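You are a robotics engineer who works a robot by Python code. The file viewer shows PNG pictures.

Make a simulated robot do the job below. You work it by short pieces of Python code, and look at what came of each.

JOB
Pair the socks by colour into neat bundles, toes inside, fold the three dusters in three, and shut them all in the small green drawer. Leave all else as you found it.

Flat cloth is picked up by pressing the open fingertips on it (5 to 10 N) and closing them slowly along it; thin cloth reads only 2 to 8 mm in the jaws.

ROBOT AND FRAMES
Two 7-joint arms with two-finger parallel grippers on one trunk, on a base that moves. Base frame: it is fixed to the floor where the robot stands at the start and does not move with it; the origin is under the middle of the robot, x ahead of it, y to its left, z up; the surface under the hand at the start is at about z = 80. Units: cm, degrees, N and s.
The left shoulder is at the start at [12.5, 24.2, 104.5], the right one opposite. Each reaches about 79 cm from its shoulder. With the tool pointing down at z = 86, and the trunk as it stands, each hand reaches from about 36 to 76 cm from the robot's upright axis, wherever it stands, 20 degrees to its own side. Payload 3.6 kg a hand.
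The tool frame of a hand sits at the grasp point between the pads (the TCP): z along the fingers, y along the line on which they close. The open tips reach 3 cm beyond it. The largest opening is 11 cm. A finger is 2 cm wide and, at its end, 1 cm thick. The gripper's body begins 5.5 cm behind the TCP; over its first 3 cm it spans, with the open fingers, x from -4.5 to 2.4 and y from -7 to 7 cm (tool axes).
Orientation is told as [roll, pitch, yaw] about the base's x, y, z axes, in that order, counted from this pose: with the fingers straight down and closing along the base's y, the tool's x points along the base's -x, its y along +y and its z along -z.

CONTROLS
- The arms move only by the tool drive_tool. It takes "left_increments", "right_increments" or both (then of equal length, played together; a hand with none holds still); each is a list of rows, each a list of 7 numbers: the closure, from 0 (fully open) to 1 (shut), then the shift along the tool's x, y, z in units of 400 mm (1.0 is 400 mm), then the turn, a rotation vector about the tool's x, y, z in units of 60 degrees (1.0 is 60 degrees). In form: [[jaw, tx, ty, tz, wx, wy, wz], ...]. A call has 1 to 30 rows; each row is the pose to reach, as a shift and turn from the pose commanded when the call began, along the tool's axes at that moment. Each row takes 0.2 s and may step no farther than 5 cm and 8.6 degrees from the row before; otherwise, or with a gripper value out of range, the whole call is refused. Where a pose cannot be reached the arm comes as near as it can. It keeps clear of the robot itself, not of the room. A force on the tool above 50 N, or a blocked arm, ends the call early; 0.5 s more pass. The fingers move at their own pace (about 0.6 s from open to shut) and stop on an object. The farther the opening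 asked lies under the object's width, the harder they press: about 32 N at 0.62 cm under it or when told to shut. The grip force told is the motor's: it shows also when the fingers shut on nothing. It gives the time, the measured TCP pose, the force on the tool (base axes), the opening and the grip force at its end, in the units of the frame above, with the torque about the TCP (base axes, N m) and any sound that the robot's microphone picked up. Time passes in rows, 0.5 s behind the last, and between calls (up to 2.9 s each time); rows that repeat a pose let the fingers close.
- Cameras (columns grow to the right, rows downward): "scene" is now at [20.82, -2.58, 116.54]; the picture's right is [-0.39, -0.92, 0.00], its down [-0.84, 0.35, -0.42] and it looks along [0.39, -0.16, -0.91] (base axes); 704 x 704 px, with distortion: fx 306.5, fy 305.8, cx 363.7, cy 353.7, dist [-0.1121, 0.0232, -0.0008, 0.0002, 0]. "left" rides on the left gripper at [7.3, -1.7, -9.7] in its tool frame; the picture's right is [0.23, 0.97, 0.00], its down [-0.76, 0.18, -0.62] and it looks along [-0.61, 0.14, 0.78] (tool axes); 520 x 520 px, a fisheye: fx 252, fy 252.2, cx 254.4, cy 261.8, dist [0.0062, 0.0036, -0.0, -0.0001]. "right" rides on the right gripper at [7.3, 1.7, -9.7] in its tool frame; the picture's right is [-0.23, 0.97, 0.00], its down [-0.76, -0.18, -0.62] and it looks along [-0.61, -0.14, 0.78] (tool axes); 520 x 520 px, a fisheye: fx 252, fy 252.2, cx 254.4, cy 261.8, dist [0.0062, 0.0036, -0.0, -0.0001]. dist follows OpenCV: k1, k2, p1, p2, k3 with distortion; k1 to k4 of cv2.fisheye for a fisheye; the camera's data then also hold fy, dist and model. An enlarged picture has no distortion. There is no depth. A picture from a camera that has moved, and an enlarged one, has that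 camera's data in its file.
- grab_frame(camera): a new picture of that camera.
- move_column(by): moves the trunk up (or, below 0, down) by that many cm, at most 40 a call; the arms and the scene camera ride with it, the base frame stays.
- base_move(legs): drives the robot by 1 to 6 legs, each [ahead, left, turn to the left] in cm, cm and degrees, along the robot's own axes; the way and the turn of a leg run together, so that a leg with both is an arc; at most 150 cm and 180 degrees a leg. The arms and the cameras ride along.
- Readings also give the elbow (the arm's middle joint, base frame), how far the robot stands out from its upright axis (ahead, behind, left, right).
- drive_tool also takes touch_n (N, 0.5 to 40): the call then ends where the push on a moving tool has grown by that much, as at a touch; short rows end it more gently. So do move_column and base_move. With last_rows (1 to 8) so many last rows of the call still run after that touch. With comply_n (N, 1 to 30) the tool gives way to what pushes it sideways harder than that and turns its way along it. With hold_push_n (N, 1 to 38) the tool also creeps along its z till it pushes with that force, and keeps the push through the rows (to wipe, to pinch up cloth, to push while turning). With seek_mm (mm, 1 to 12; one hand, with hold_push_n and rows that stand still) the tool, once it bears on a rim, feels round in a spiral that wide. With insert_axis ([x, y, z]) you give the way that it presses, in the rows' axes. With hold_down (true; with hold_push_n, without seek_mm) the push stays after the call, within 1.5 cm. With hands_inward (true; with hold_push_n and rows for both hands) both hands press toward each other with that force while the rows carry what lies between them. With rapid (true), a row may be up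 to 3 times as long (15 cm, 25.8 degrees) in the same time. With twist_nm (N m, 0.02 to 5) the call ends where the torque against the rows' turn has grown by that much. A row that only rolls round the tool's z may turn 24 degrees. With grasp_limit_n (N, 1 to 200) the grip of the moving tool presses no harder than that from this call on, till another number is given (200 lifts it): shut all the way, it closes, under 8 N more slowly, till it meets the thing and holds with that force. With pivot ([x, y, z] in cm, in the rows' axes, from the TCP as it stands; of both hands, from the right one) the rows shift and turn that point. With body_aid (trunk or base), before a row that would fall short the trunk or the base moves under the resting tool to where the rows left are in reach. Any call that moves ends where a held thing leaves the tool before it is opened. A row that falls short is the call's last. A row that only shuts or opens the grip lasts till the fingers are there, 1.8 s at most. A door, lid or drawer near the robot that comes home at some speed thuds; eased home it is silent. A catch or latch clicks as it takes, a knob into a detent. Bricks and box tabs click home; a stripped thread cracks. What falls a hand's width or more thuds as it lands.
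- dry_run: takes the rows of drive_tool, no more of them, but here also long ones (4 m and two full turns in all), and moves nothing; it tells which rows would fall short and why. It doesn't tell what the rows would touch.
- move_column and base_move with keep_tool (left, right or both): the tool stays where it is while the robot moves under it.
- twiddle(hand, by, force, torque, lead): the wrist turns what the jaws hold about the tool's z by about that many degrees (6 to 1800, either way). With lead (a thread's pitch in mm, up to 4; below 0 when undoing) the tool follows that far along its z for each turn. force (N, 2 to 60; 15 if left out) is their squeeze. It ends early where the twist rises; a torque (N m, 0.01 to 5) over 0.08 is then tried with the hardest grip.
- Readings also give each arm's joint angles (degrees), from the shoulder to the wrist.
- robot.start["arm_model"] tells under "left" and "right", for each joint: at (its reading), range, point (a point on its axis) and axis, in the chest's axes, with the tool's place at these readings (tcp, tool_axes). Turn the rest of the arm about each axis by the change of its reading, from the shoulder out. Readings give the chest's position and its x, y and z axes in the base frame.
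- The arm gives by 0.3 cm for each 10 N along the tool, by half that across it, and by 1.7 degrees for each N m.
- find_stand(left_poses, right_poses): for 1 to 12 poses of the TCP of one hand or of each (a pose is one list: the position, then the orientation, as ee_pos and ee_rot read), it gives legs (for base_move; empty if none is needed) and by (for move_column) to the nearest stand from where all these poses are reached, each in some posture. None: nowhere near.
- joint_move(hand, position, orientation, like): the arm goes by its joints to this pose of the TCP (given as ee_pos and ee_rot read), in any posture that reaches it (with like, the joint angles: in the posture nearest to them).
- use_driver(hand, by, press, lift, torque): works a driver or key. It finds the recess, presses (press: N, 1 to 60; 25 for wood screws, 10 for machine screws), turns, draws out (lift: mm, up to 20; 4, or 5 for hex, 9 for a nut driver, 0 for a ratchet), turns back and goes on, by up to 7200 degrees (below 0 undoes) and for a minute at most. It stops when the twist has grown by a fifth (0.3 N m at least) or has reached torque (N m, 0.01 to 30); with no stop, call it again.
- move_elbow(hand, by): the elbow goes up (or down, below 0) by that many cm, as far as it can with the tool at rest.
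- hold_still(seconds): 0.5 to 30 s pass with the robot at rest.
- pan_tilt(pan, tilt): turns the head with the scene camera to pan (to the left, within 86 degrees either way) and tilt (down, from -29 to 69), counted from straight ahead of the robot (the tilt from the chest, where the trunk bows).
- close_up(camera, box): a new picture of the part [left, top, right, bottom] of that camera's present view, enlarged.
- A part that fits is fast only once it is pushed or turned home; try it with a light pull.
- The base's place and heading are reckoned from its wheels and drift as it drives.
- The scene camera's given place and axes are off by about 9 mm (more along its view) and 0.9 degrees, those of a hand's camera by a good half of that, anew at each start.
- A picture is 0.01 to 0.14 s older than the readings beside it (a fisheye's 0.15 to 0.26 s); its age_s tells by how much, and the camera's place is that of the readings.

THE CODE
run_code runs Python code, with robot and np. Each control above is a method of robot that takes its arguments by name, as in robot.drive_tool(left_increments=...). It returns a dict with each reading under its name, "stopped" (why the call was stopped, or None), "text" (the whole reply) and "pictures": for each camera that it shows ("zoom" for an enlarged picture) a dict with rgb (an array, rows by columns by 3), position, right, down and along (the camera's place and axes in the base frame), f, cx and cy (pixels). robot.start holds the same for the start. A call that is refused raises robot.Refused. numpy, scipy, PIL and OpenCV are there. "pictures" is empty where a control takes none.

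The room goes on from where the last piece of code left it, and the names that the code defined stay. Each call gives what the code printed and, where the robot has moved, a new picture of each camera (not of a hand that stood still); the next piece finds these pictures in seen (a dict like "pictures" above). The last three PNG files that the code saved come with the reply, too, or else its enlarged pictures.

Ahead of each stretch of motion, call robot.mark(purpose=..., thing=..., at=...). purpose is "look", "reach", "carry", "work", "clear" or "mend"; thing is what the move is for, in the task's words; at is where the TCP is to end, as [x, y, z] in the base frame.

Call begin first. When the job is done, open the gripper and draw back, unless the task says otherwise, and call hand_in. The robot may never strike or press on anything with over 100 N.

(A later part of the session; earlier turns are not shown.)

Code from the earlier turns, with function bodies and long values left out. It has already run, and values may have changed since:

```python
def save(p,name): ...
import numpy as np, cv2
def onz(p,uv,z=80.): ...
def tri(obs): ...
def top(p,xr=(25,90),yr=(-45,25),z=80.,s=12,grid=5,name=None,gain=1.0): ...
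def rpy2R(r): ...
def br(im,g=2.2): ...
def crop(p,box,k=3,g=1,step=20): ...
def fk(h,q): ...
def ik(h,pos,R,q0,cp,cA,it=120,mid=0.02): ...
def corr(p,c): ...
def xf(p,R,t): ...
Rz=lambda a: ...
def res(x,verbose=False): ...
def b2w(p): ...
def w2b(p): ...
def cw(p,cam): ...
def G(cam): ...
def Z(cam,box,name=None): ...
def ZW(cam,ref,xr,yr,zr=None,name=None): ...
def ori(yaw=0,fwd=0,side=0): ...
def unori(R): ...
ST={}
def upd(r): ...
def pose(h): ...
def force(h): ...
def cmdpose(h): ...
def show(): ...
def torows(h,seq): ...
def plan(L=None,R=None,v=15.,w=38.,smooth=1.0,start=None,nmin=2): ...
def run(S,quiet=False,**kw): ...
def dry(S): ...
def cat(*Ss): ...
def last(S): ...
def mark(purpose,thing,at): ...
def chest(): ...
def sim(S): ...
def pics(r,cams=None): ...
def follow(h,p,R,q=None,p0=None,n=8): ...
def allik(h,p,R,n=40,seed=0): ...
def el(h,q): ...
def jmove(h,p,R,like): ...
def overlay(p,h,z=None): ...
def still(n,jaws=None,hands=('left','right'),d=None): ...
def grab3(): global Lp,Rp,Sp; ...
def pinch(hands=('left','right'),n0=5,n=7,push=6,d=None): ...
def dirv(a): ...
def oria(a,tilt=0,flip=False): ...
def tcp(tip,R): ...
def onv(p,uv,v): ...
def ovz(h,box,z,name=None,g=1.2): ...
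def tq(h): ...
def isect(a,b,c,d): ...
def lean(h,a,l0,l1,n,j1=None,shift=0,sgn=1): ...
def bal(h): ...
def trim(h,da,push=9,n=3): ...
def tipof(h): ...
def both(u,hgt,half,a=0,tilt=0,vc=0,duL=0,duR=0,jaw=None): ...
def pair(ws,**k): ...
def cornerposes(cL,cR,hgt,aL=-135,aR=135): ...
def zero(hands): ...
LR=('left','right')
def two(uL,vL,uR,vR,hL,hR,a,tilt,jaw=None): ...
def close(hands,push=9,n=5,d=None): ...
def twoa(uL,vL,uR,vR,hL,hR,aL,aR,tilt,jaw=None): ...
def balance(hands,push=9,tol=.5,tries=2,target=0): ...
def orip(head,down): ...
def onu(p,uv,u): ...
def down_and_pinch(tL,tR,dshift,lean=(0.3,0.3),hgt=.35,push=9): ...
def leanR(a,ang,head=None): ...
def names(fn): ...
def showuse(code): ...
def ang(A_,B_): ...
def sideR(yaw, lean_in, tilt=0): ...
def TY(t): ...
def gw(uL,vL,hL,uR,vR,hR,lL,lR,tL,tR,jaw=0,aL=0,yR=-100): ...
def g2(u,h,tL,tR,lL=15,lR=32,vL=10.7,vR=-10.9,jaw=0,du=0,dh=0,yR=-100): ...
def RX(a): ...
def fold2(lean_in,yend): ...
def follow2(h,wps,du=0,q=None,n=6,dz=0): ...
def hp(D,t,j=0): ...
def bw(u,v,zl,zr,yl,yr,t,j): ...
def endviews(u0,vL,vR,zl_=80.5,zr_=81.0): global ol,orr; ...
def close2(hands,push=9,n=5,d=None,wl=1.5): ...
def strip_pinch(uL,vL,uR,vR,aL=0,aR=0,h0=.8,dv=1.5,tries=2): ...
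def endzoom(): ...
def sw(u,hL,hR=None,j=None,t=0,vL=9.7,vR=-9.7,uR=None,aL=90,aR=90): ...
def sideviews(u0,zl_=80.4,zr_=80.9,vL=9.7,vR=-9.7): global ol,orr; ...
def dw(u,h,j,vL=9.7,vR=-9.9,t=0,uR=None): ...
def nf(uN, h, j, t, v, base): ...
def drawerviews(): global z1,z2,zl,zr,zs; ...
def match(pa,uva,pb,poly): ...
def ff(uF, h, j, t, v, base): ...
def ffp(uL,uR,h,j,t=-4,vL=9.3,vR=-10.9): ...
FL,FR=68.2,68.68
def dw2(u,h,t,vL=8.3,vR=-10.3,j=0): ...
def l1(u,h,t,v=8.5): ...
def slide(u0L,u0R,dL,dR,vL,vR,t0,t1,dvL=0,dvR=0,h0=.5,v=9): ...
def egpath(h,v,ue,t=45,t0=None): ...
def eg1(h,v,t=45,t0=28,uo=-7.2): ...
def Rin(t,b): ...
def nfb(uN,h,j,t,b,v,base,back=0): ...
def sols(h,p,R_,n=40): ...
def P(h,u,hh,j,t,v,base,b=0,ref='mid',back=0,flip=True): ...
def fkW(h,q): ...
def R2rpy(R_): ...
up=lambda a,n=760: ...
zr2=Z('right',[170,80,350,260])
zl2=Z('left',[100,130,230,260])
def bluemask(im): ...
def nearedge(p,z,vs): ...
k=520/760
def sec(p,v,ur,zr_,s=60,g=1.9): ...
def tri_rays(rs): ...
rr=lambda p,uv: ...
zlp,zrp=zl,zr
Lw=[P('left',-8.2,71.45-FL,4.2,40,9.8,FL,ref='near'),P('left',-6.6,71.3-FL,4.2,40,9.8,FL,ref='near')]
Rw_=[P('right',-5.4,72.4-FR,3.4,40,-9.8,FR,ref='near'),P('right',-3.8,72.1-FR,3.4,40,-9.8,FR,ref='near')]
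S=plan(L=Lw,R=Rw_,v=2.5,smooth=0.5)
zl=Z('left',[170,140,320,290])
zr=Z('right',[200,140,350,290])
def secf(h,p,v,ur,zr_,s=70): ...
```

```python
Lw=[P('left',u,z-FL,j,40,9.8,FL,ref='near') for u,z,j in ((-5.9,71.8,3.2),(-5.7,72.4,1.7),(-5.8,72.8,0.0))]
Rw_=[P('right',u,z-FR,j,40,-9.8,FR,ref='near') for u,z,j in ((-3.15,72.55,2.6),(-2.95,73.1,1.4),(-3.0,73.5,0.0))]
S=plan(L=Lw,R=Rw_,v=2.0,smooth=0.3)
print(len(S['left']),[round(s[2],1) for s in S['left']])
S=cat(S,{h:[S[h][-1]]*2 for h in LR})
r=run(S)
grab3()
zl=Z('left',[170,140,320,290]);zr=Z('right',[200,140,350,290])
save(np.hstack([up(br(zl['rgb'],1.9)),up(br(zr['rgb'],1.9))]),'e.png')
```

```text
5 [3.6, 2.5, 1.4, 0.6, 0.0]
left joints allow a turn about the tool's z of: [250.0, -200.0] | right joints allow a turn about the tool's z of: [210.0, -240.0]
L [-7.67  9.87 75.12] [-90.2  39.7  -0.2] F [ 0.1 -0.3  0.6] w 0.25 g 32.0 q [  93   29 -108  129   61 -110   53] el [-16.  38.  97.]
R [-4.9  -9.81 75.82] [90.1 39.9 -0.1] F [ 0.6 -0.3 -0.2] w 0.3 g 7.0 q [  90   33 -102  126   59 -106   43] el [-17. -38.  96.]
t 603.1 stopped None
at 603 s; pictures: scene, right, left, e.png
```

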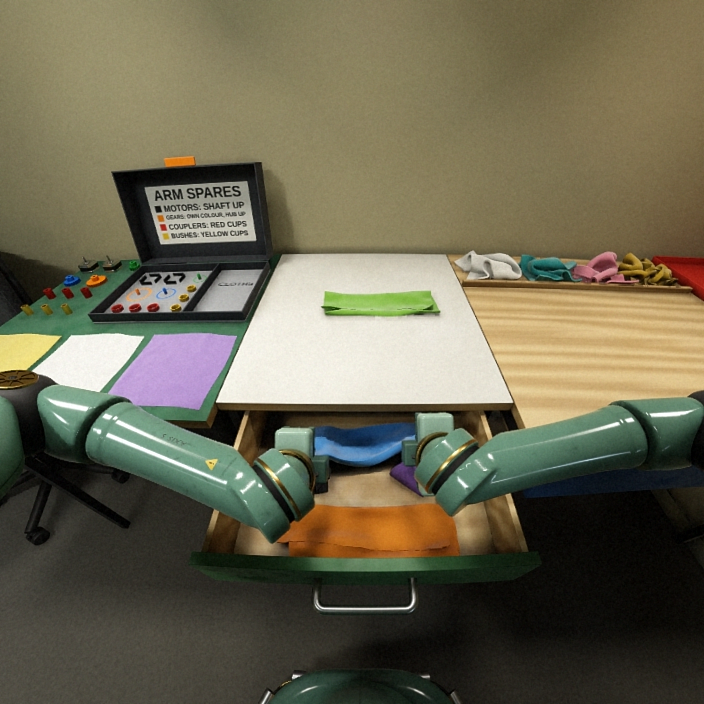

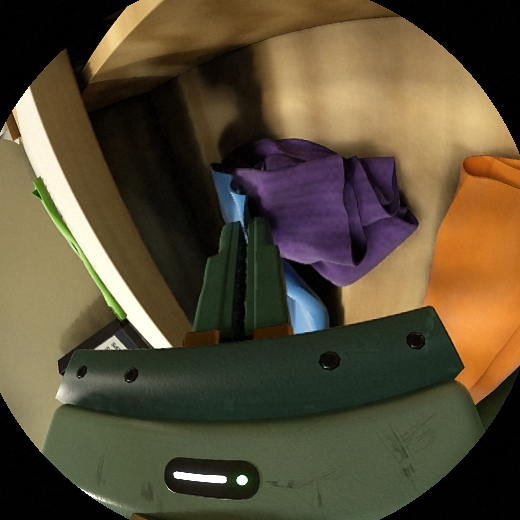

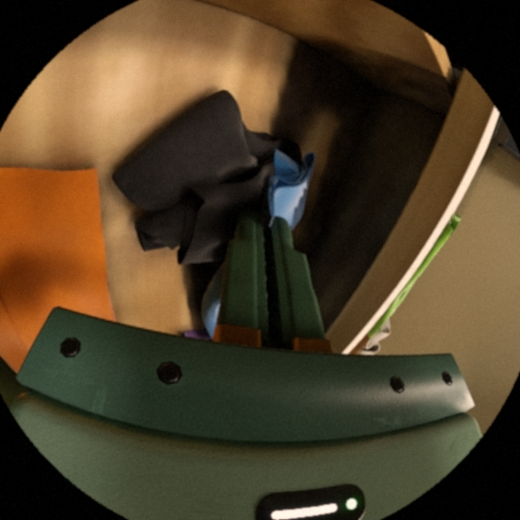

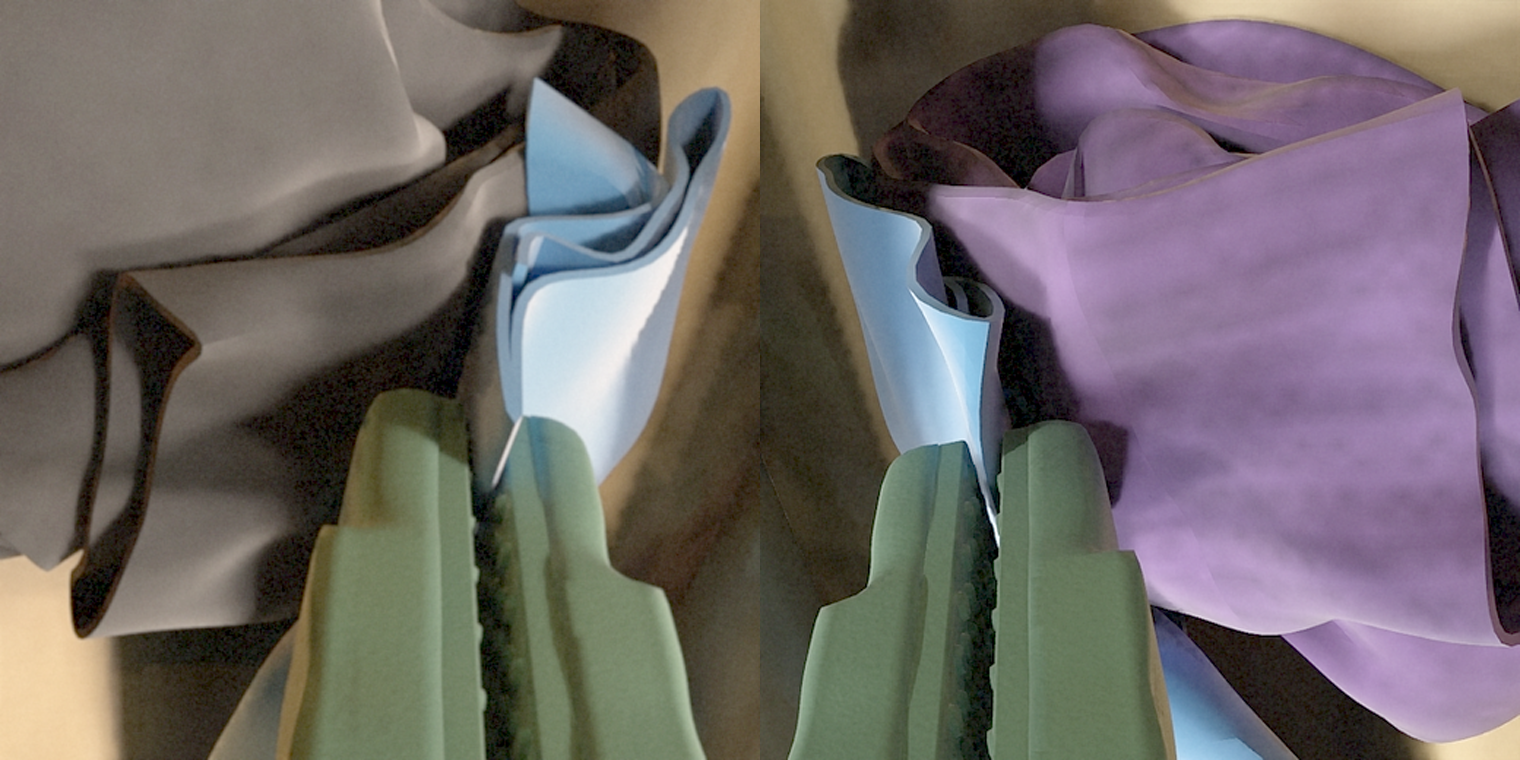

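```python
Lw=[P('left',-8.3,77.3-FL,0,33,10.1,FL),P('left',-12.6,80.3-FL,0,16,10.4,FL)]
Rw_=[P('right',-7.0,78.0-FR,0,33,-10.0,FR),P('right',-12.1,80.7-FR,0,16,-10.3,FR)]
S=plan(L=Lw,R=Rw_,v=7)
d=dry(S)
if 'every row' in d['text']:
    mark('carry','blue duster',Lw[-1][0])
    r=run(S)
    grab3()
    zl=Z('left',[130,90,370,330]);zr=Z('right',[140,90,380,330])
    save(np.hstack([up(br(zl['rgb'],1.7)),up(br(zr['rgb'],1.7))]),'e.png')
    zs=Z('scene',[265,400,475,610]);save(br(zs['rgb'],1.5),'z1.png')
```

```text
dry 11 rows: every row is in reach
left joints allow a turn about the tool's z of: [240.0, -120.0] | right joints allow a turn about the tool's z of: [130.0, -240.0]
L [-13.47  10.27  83.21] [-89.6  16.    0.2] F [0.2 0.1 0.3] w 0.25 g 32.7 q [ 107   32  -97  135  104 -109   49] el [-15.  39. 104.]
R [-12.89 -10.35  83.58] [90.2 15.9 -0.1] F [ 0.6 -0.2 -0.2] w 0.3 g 6.6 q [ 105   35  -94  135  105 -111   46] el [-16. -39. 103.]
t 605.8 stopped None
at 607 s; pictures: scene, right, left, e.png, z1.png
```

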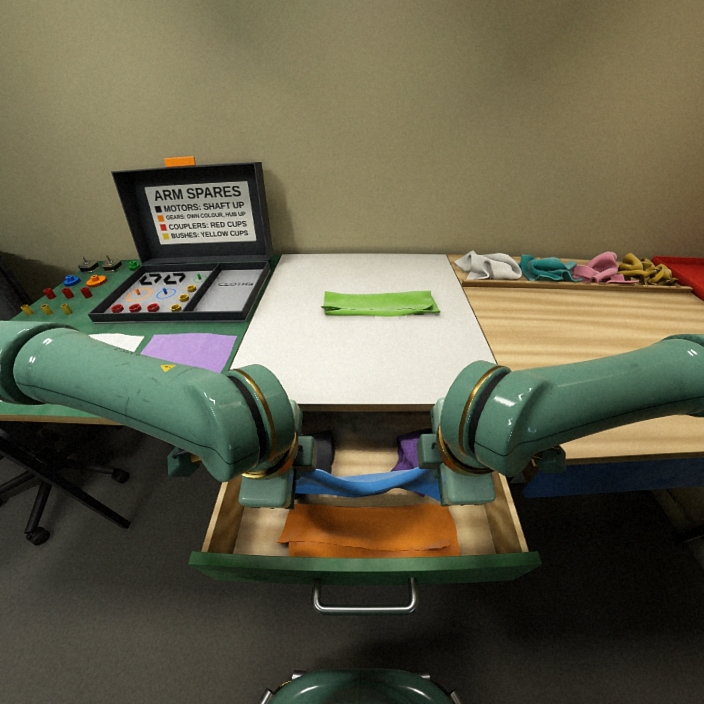

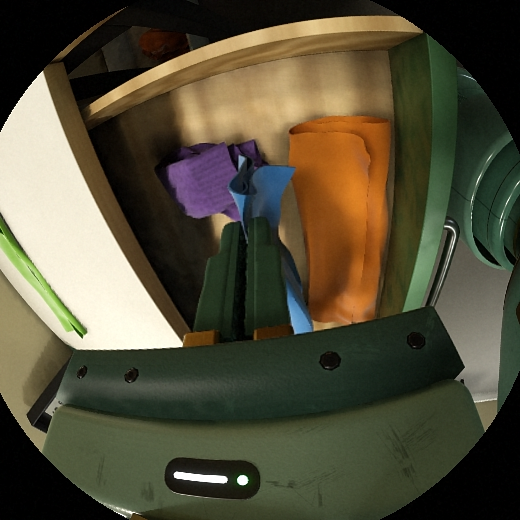

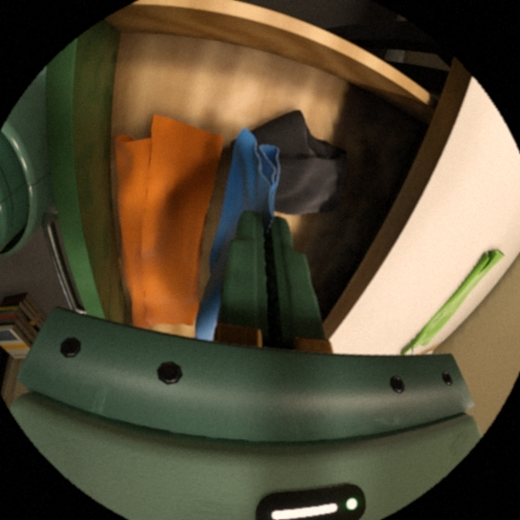

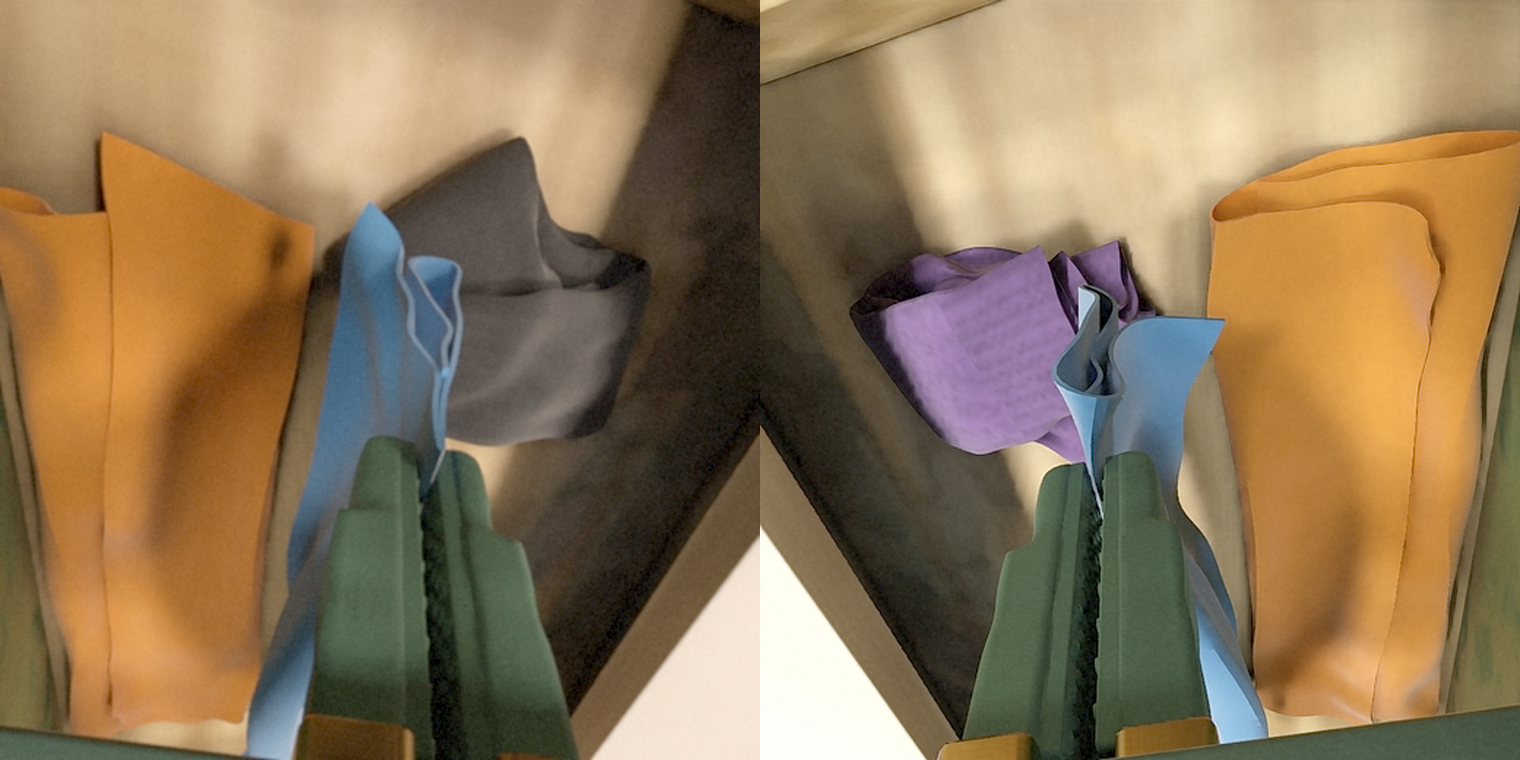

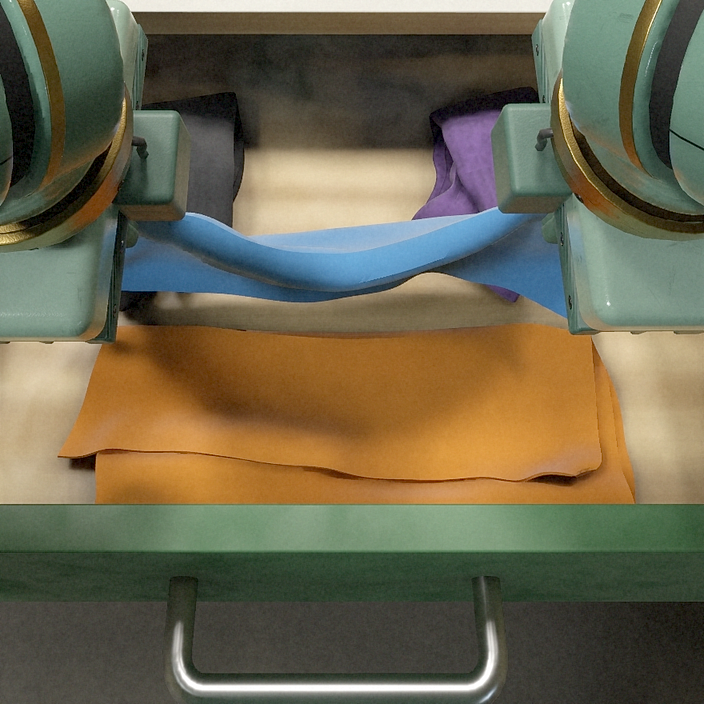

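```python
print('L flap',onv(zl,np.array([[372,203]])*k,13.3),'loop',onv(zl,np.array([[435,258]])*k,13.0))
print('R flap',onv(zr,np.array([[463,320]])*k,-12.8),'loop',onv(zr,np.array([[330,288]])*k,-12.8))
zlp,zrp=zl,zr
Lw=[P('left',-10.3,81.5-FL,0,22,10.85,FL)]
Rw_=[P('right',-9.8,81.9-FR,0,22,-10.9,FR)]
S=plan(L=Lw,R=Rw_,v=4)
r=run(S)
grab3()
zl=Z('left',[130,90,370,330]);zr=Z('right',[140,90,380,330])
save(np.hstack([up(br(zl['rgb'],1.7)),up(br(zr['rgb'],1.7))]),'e.png')
zs=Z('scene',[265,400,475,610]);save(br(zs['rgb'],1.5),'z1.png')
```

```text
L flap [[-10.46  13.3   64.5 ]] loop [[-9.66 13.   70.55]]
R flap [[-14.86 -12.8   77.41]] loop [[ -9.93 -12.8   72.84]]
left joints allow a turn about the tool's z of: [240.0, -120.0] | right joints allow a turn about the tool's z of: [130.0, -220.0]
L [-11.44  10.88  84.25] [-90.2  22.1   0. ] F [ 0.  -0.4  0.7] w 0.25 g 32.2 q [ 107   33  -96  135  100 -110   49] el [-15.  39. 104.]
R [-10.99 -10.93  84.69] [90.2 22.1  0.5] F [ 0.5  0.1 -0.4] w 0.3 g 6.4 q [ 105   37  -93  136  100 -111   46] el [-16. -40. 104.]
t 608.2 stopped None
at 609 s; pictures: scene, right, left, e.png, z1.png
```

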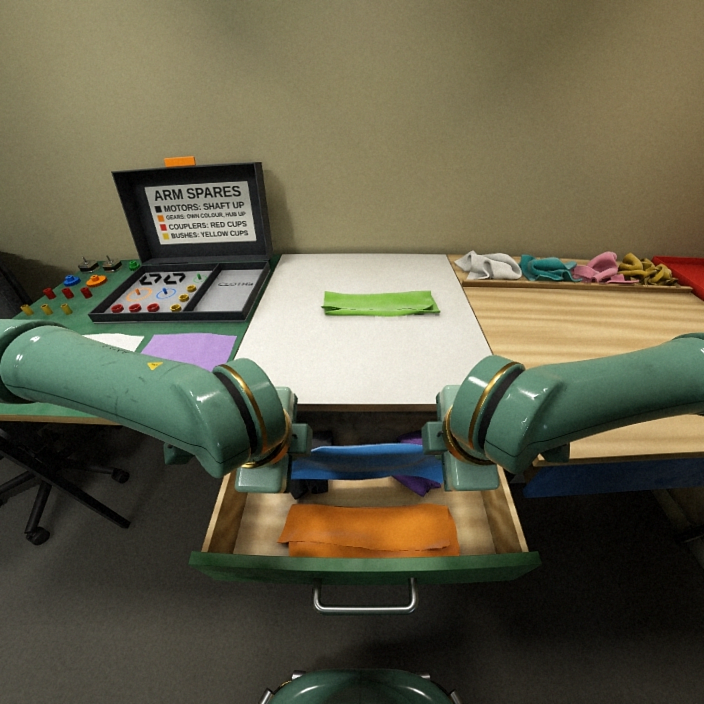

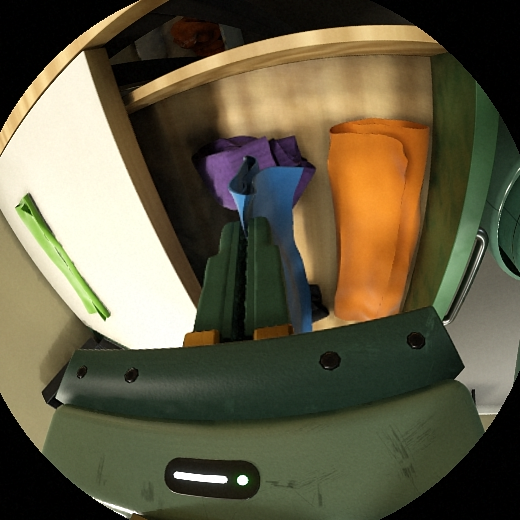

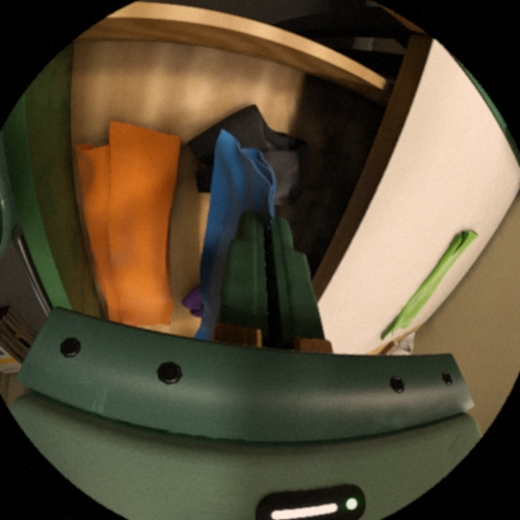

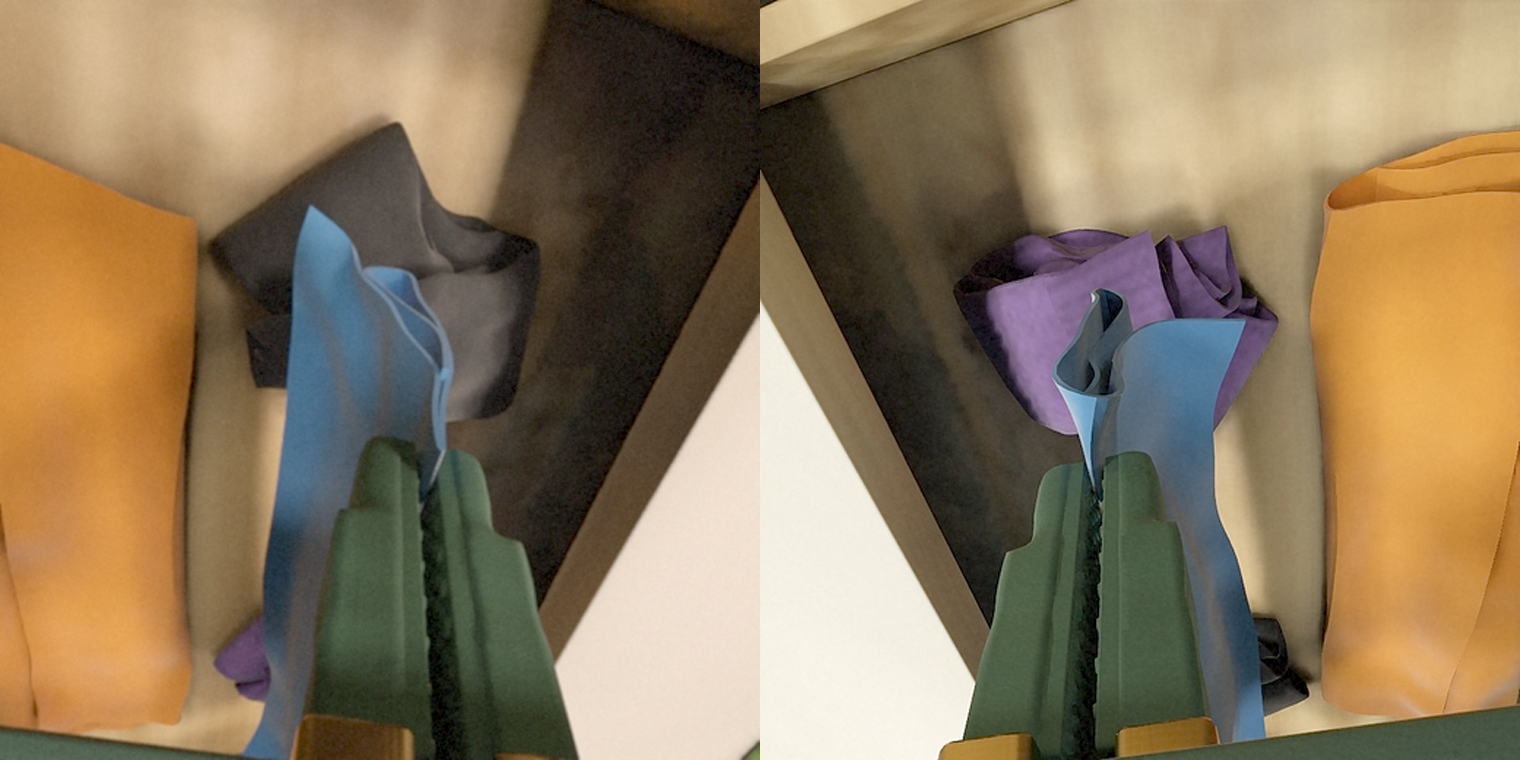

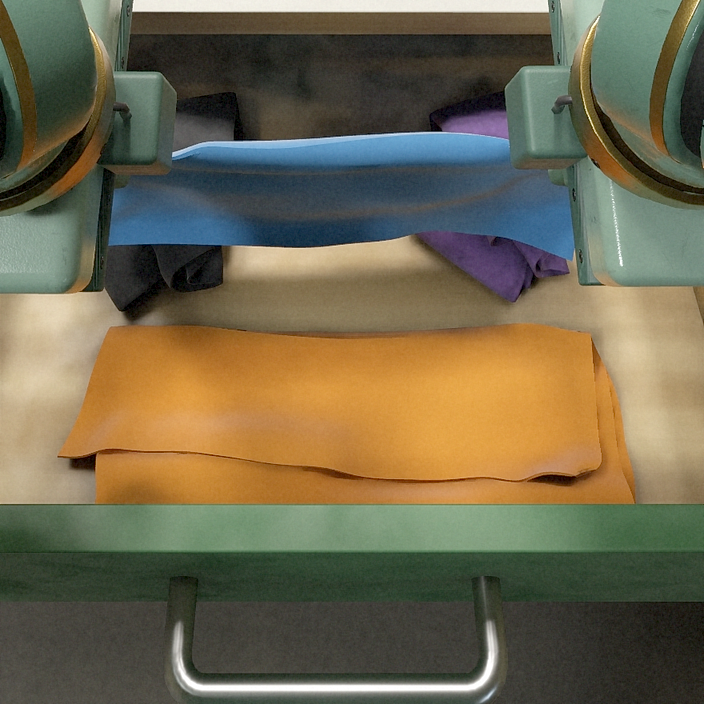

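```python
print(tri([(zr,(485*k,320*k)),(zs,(572,259))]))
def both(u,z,j,t,vL=10.75,vR=-10.8,du=0.5,dz=0.42,ref='mid'):
    return (P('left',u,z-FL,j,t,vL,FL,ref=ref),P('right',u+du,z+dz-FR,j,t,vR,FR,ref=ref))
S=pair([both(-10.7,78.9,0,21),both(-13.6,78.1,0,15),both(-16.6,76.3,0,7)],v=6)
d=dry(S)
if 'every row' in d['text']:
    mark('carry','blue duster',[-19.5,10.7,73.7])
    r=run(S)
    grab3()
    zl=Z('left',[150,110,390,350]);zr=Z('right',[120,110,360,350])
    save(np.hstack([up(br(zl['rgb'],1.7)),up(br(zr['rgb'],1.7))]),'e.png')
    zs=Z('scene',[265,400,475,610]);save(br(zs['rgb'],1.5),'z1.png')
```

```text
(array([-11.98, -12.11,  75.18]), [0.01, 0.01])
dry 9 rows: every row is in reach
left joints allow a turn about the tool's z of: [240.0, -130.0] | right joints allow a turn about the tool's z of: [130.0, -240.0]
L [-16.93  10.67  79.27] [-90.1   7.3  -0. ] F [-0.  -0.1  0.5] w 0.25 g 32.1 q [ 101   32  -99  135  104 -105   47] el [-15.  39. 101.]
R [-16.45 -10.77  79.69] [89.7  6.8 -0.2] F [ 0.7 -0.  -0.2] w 0.3 g 6.6 q [ 100   36  -96  136  105 -107   45] el [-16. -39. 101.]
t 611.3 stopped None
at 611 s; pictures: scene, right, left, e.png, z1.png
```

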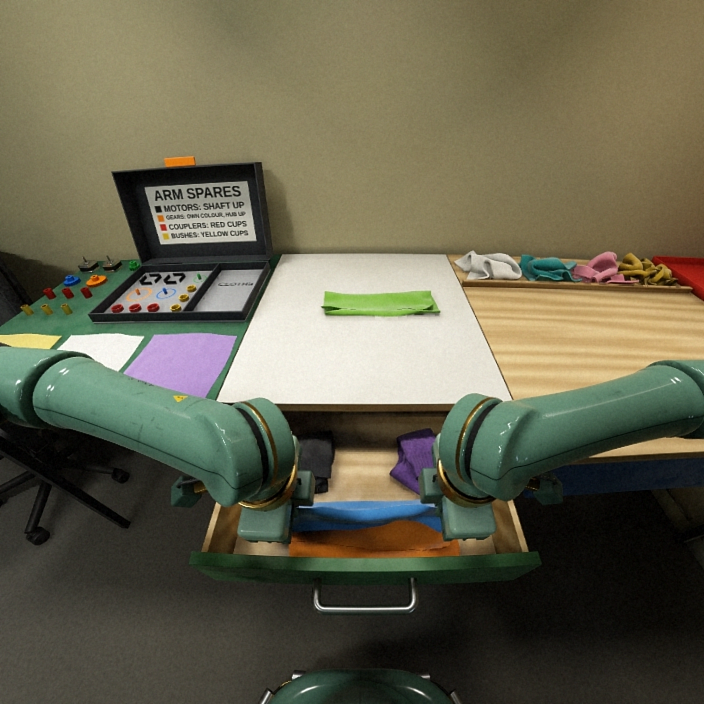

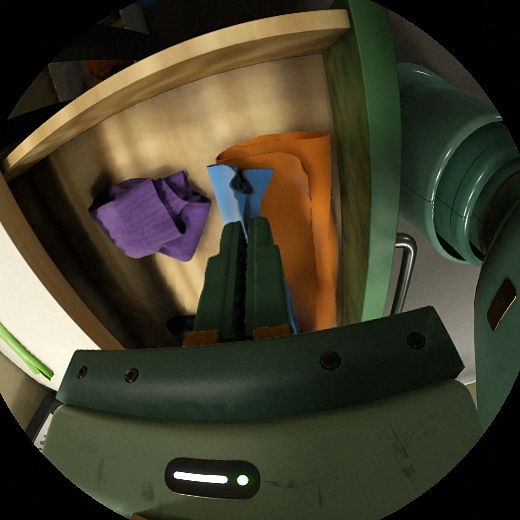

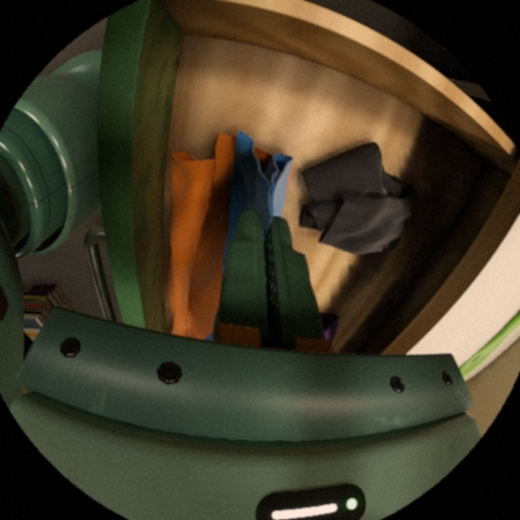

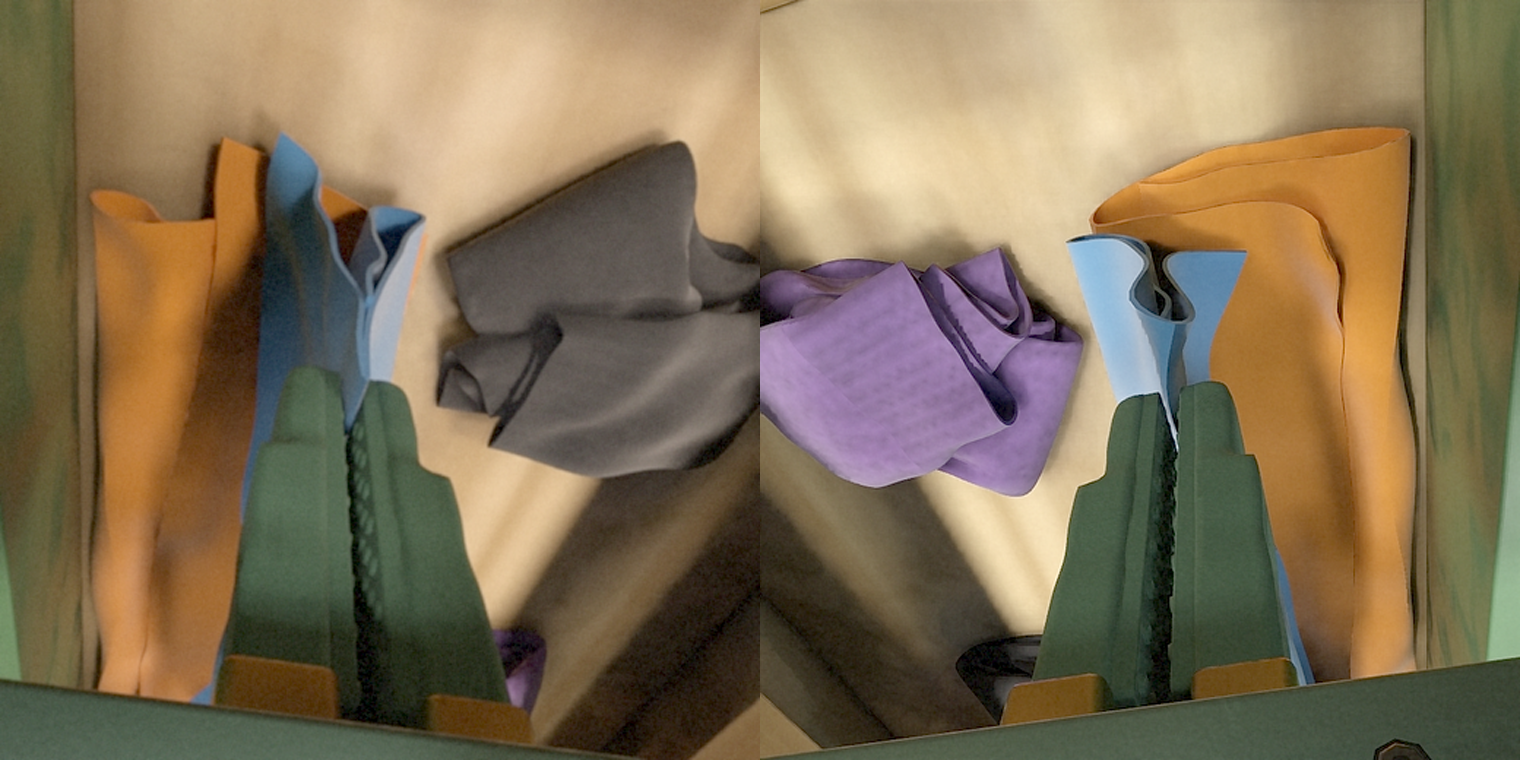

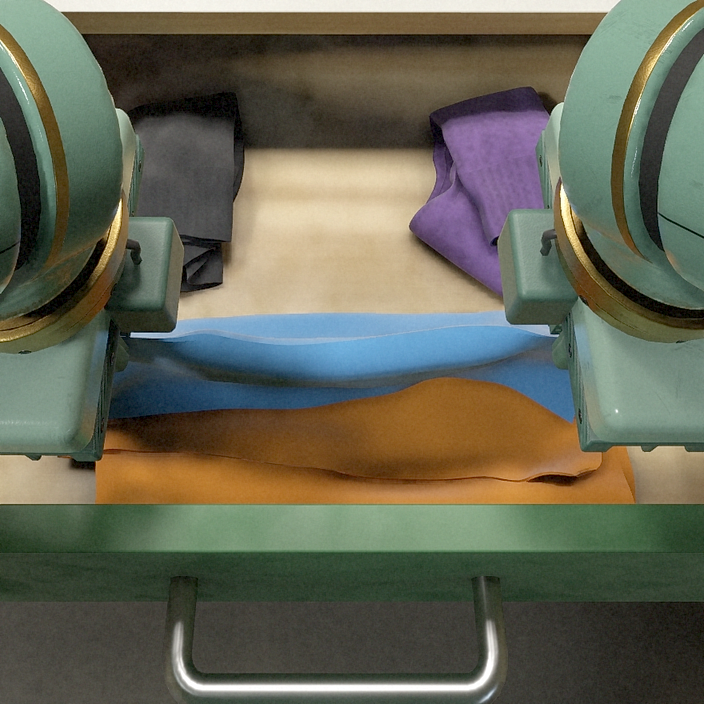

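```python
S=pair([both(-17.3,78.2,0,-3),both(-19.5,78.3,0,-19),both(-19.5,76.6,0,-22)],v=6)
d=dry(S)
if 'every row' in d['text']:
    mark('carry','blue duster',[-18.4,10.7,79.4])
    r=run(S)
    grab3()
    zl=Z('left',[150,110,390,350]);zr=Z('right',[120,110,360,350])
    save(np.hstack([up(br(zl['rgb'],1.7)),up(br(zr['rgb'],1.7))]),'e.png')
    zs=Z('scene',[265,420,475,630]);save(br(zs['rgb'],1.5),'z1.png')
```

```text
dry 8 rows: every row is in reach
left joints allow a turn about the tool's z of: [240.0, -190.0] | right joints allow a turn about the tool's z of: [190.0, -240.0]
L [-18.43  10.77  79.34] [-90.1 -22.    0. ] F [-0.3 -0.   0.5] w 0.25 g 32.6 q [ 100   32  -97  119  133 -103   28] el [-15.  39. 101.]
R [-17.85 -10.78  79.86] [ 89.9 -21.8   0. ] F [ 0.3 -0.3 -0.2] w 0.3 g 6.4 q [  99   35  -95  120  135 -106   27] el [-16. -39. 101.]
t 613.2 stopped None
at 613 s; pictures: scene, right, left, e.png, z1.png
```

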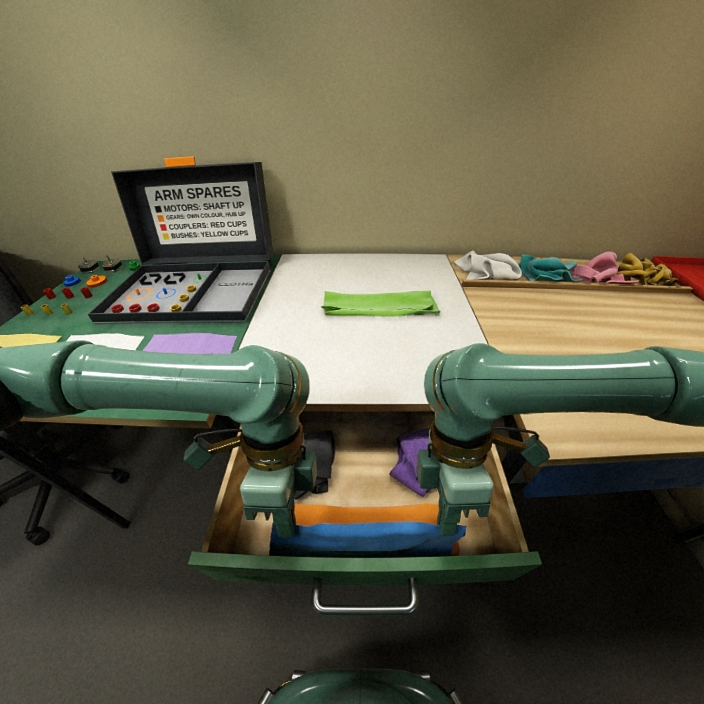

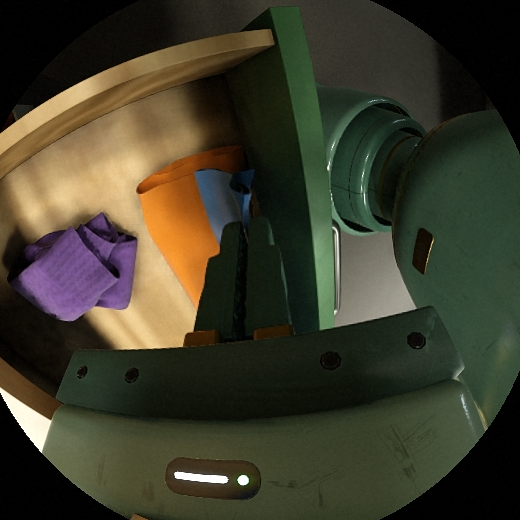

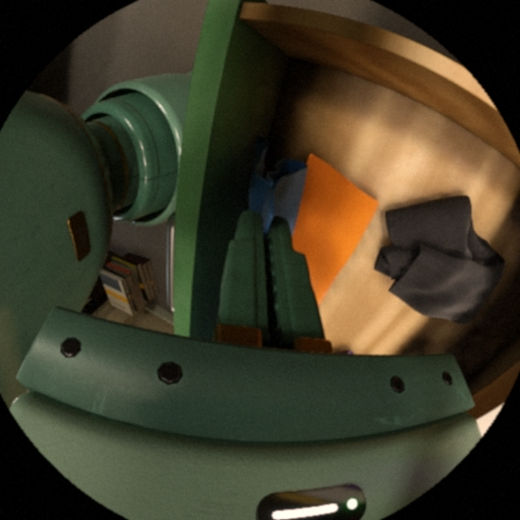

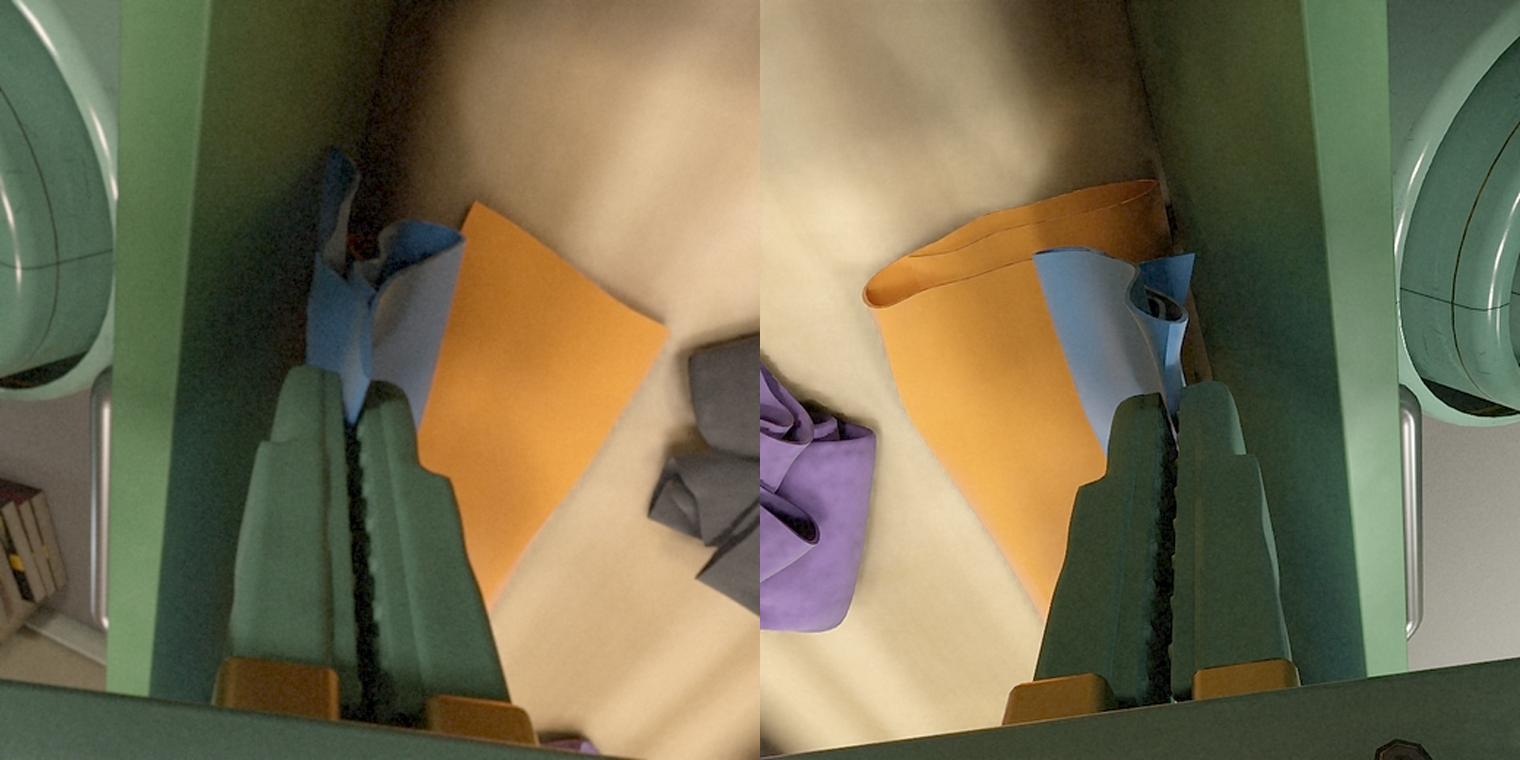

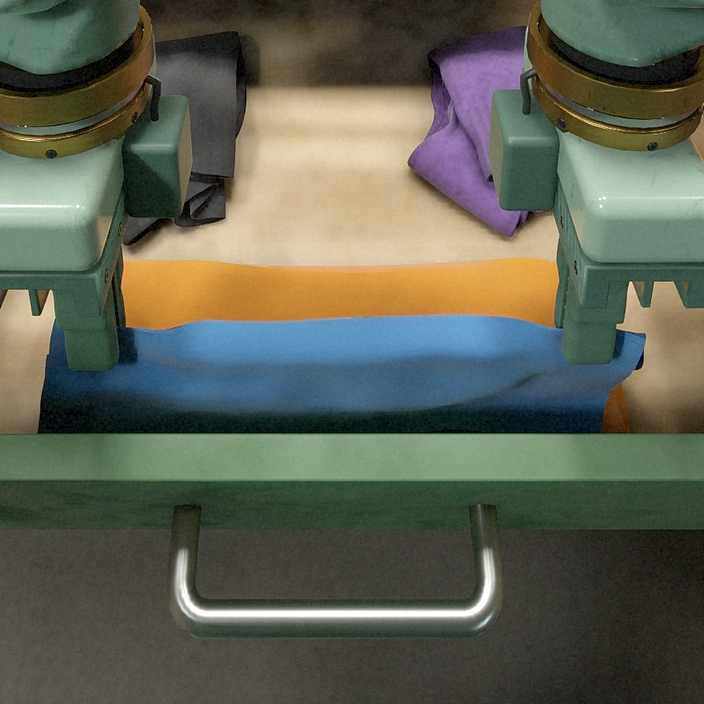

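```python
save(np.hstack([secf('left',zl,13.2,(-25,-13),(67,79),55),secf('right',zr,-12.9,(-25,-13),(67,79),55)]),'o.png')
for nm,p,px in (('Lloop',zl,(465,238)),('Lflap',zl,(335,148)),('Lor',zl,(476,201)),('Rloop',zr,(274,255)),('Rflap',zr,(434,254))):
    print(nm,[np.round(onz(p,np.array([px])*k,z)[0],1).tolist() for z in (69.5,70.5,71.5,72.5)])
```

```text
Lloop [-19.1, -19.0, -18.9, -18.7]
Lflap [-23.5, -23.1, -22.8, -22.5]
Lor [-19.2, -19.0, -18.9, -18.8]
Rloop [-17.9, -17.8, -17.8, -17.7]
Rflap [-22.8, -22.4, -22.1, -21.8]
at 613 s; pictures: o.png
```

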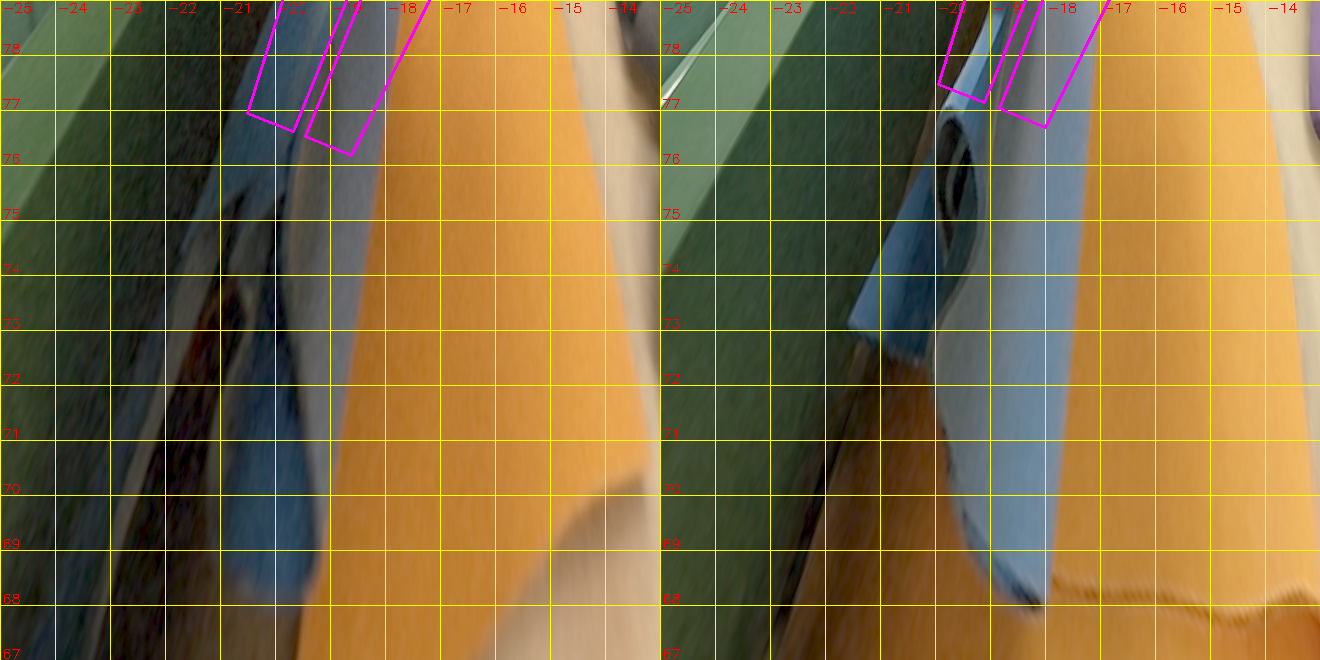

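```python
S=pair([both(-20.0,78.0,0,-28,du=0.1),both(-20.7,77.6,0,-34,du=-0.2),both(-20.5,75.9,0,-35,du=-0.2),both(-17.3,75.0,0,-33,du=0.3)],v=5,smooth=0.6)
d=dry(S)
if 'every row' in d['text']:
    mark('carry','blue duster',[-15.7,10.7,77.5])
    r=run(S)
    grab3()
    zl=Z('left',[150,110,390,350]);zr=Z('right',[120,110,360,350])
    save(np.hstack([up(br(zl['rgb'],1.9)),up(br(zr['rgb'],1.9))]),'e.png')
    save(np.hstack([secf('left',zl,13.2,(-25,-13),(67,79),55),secf('right',zr,-12.9,(-25,-13),(67,79),55)]),'o.png')
    zs=Z('scene',[265,420,475,630]);save(br(zs['rgb'],1.5),'z1.png')
```

```text
dry 9 rows: every row is in reach
left joints allow a turn about the tool's z of: [230.0, -190.0] | right joints allow a turn about the tool's z of: [190.0, -230.0]
L [-15.59  10.8   77.51] [-90.1 -33.3  -0.1] F [-0.1 -0.1  0. ] w 0.25 g 31.7 q [  96   29  -97  103  145 -109   18] el [-15.  37.  99.]
R [-15.41 -10.83  77.86] [ 89.9 -33.2   0.1] F [0.4 0.4 0. ] w 0.3 g 7.1 q [  96   32  -96  104  145 -110   17] el [-16. -37.  99.]
t 615.6 stopped None
at 616 s; pictures: scene, right, left, e.png, o.png, z1.png
```

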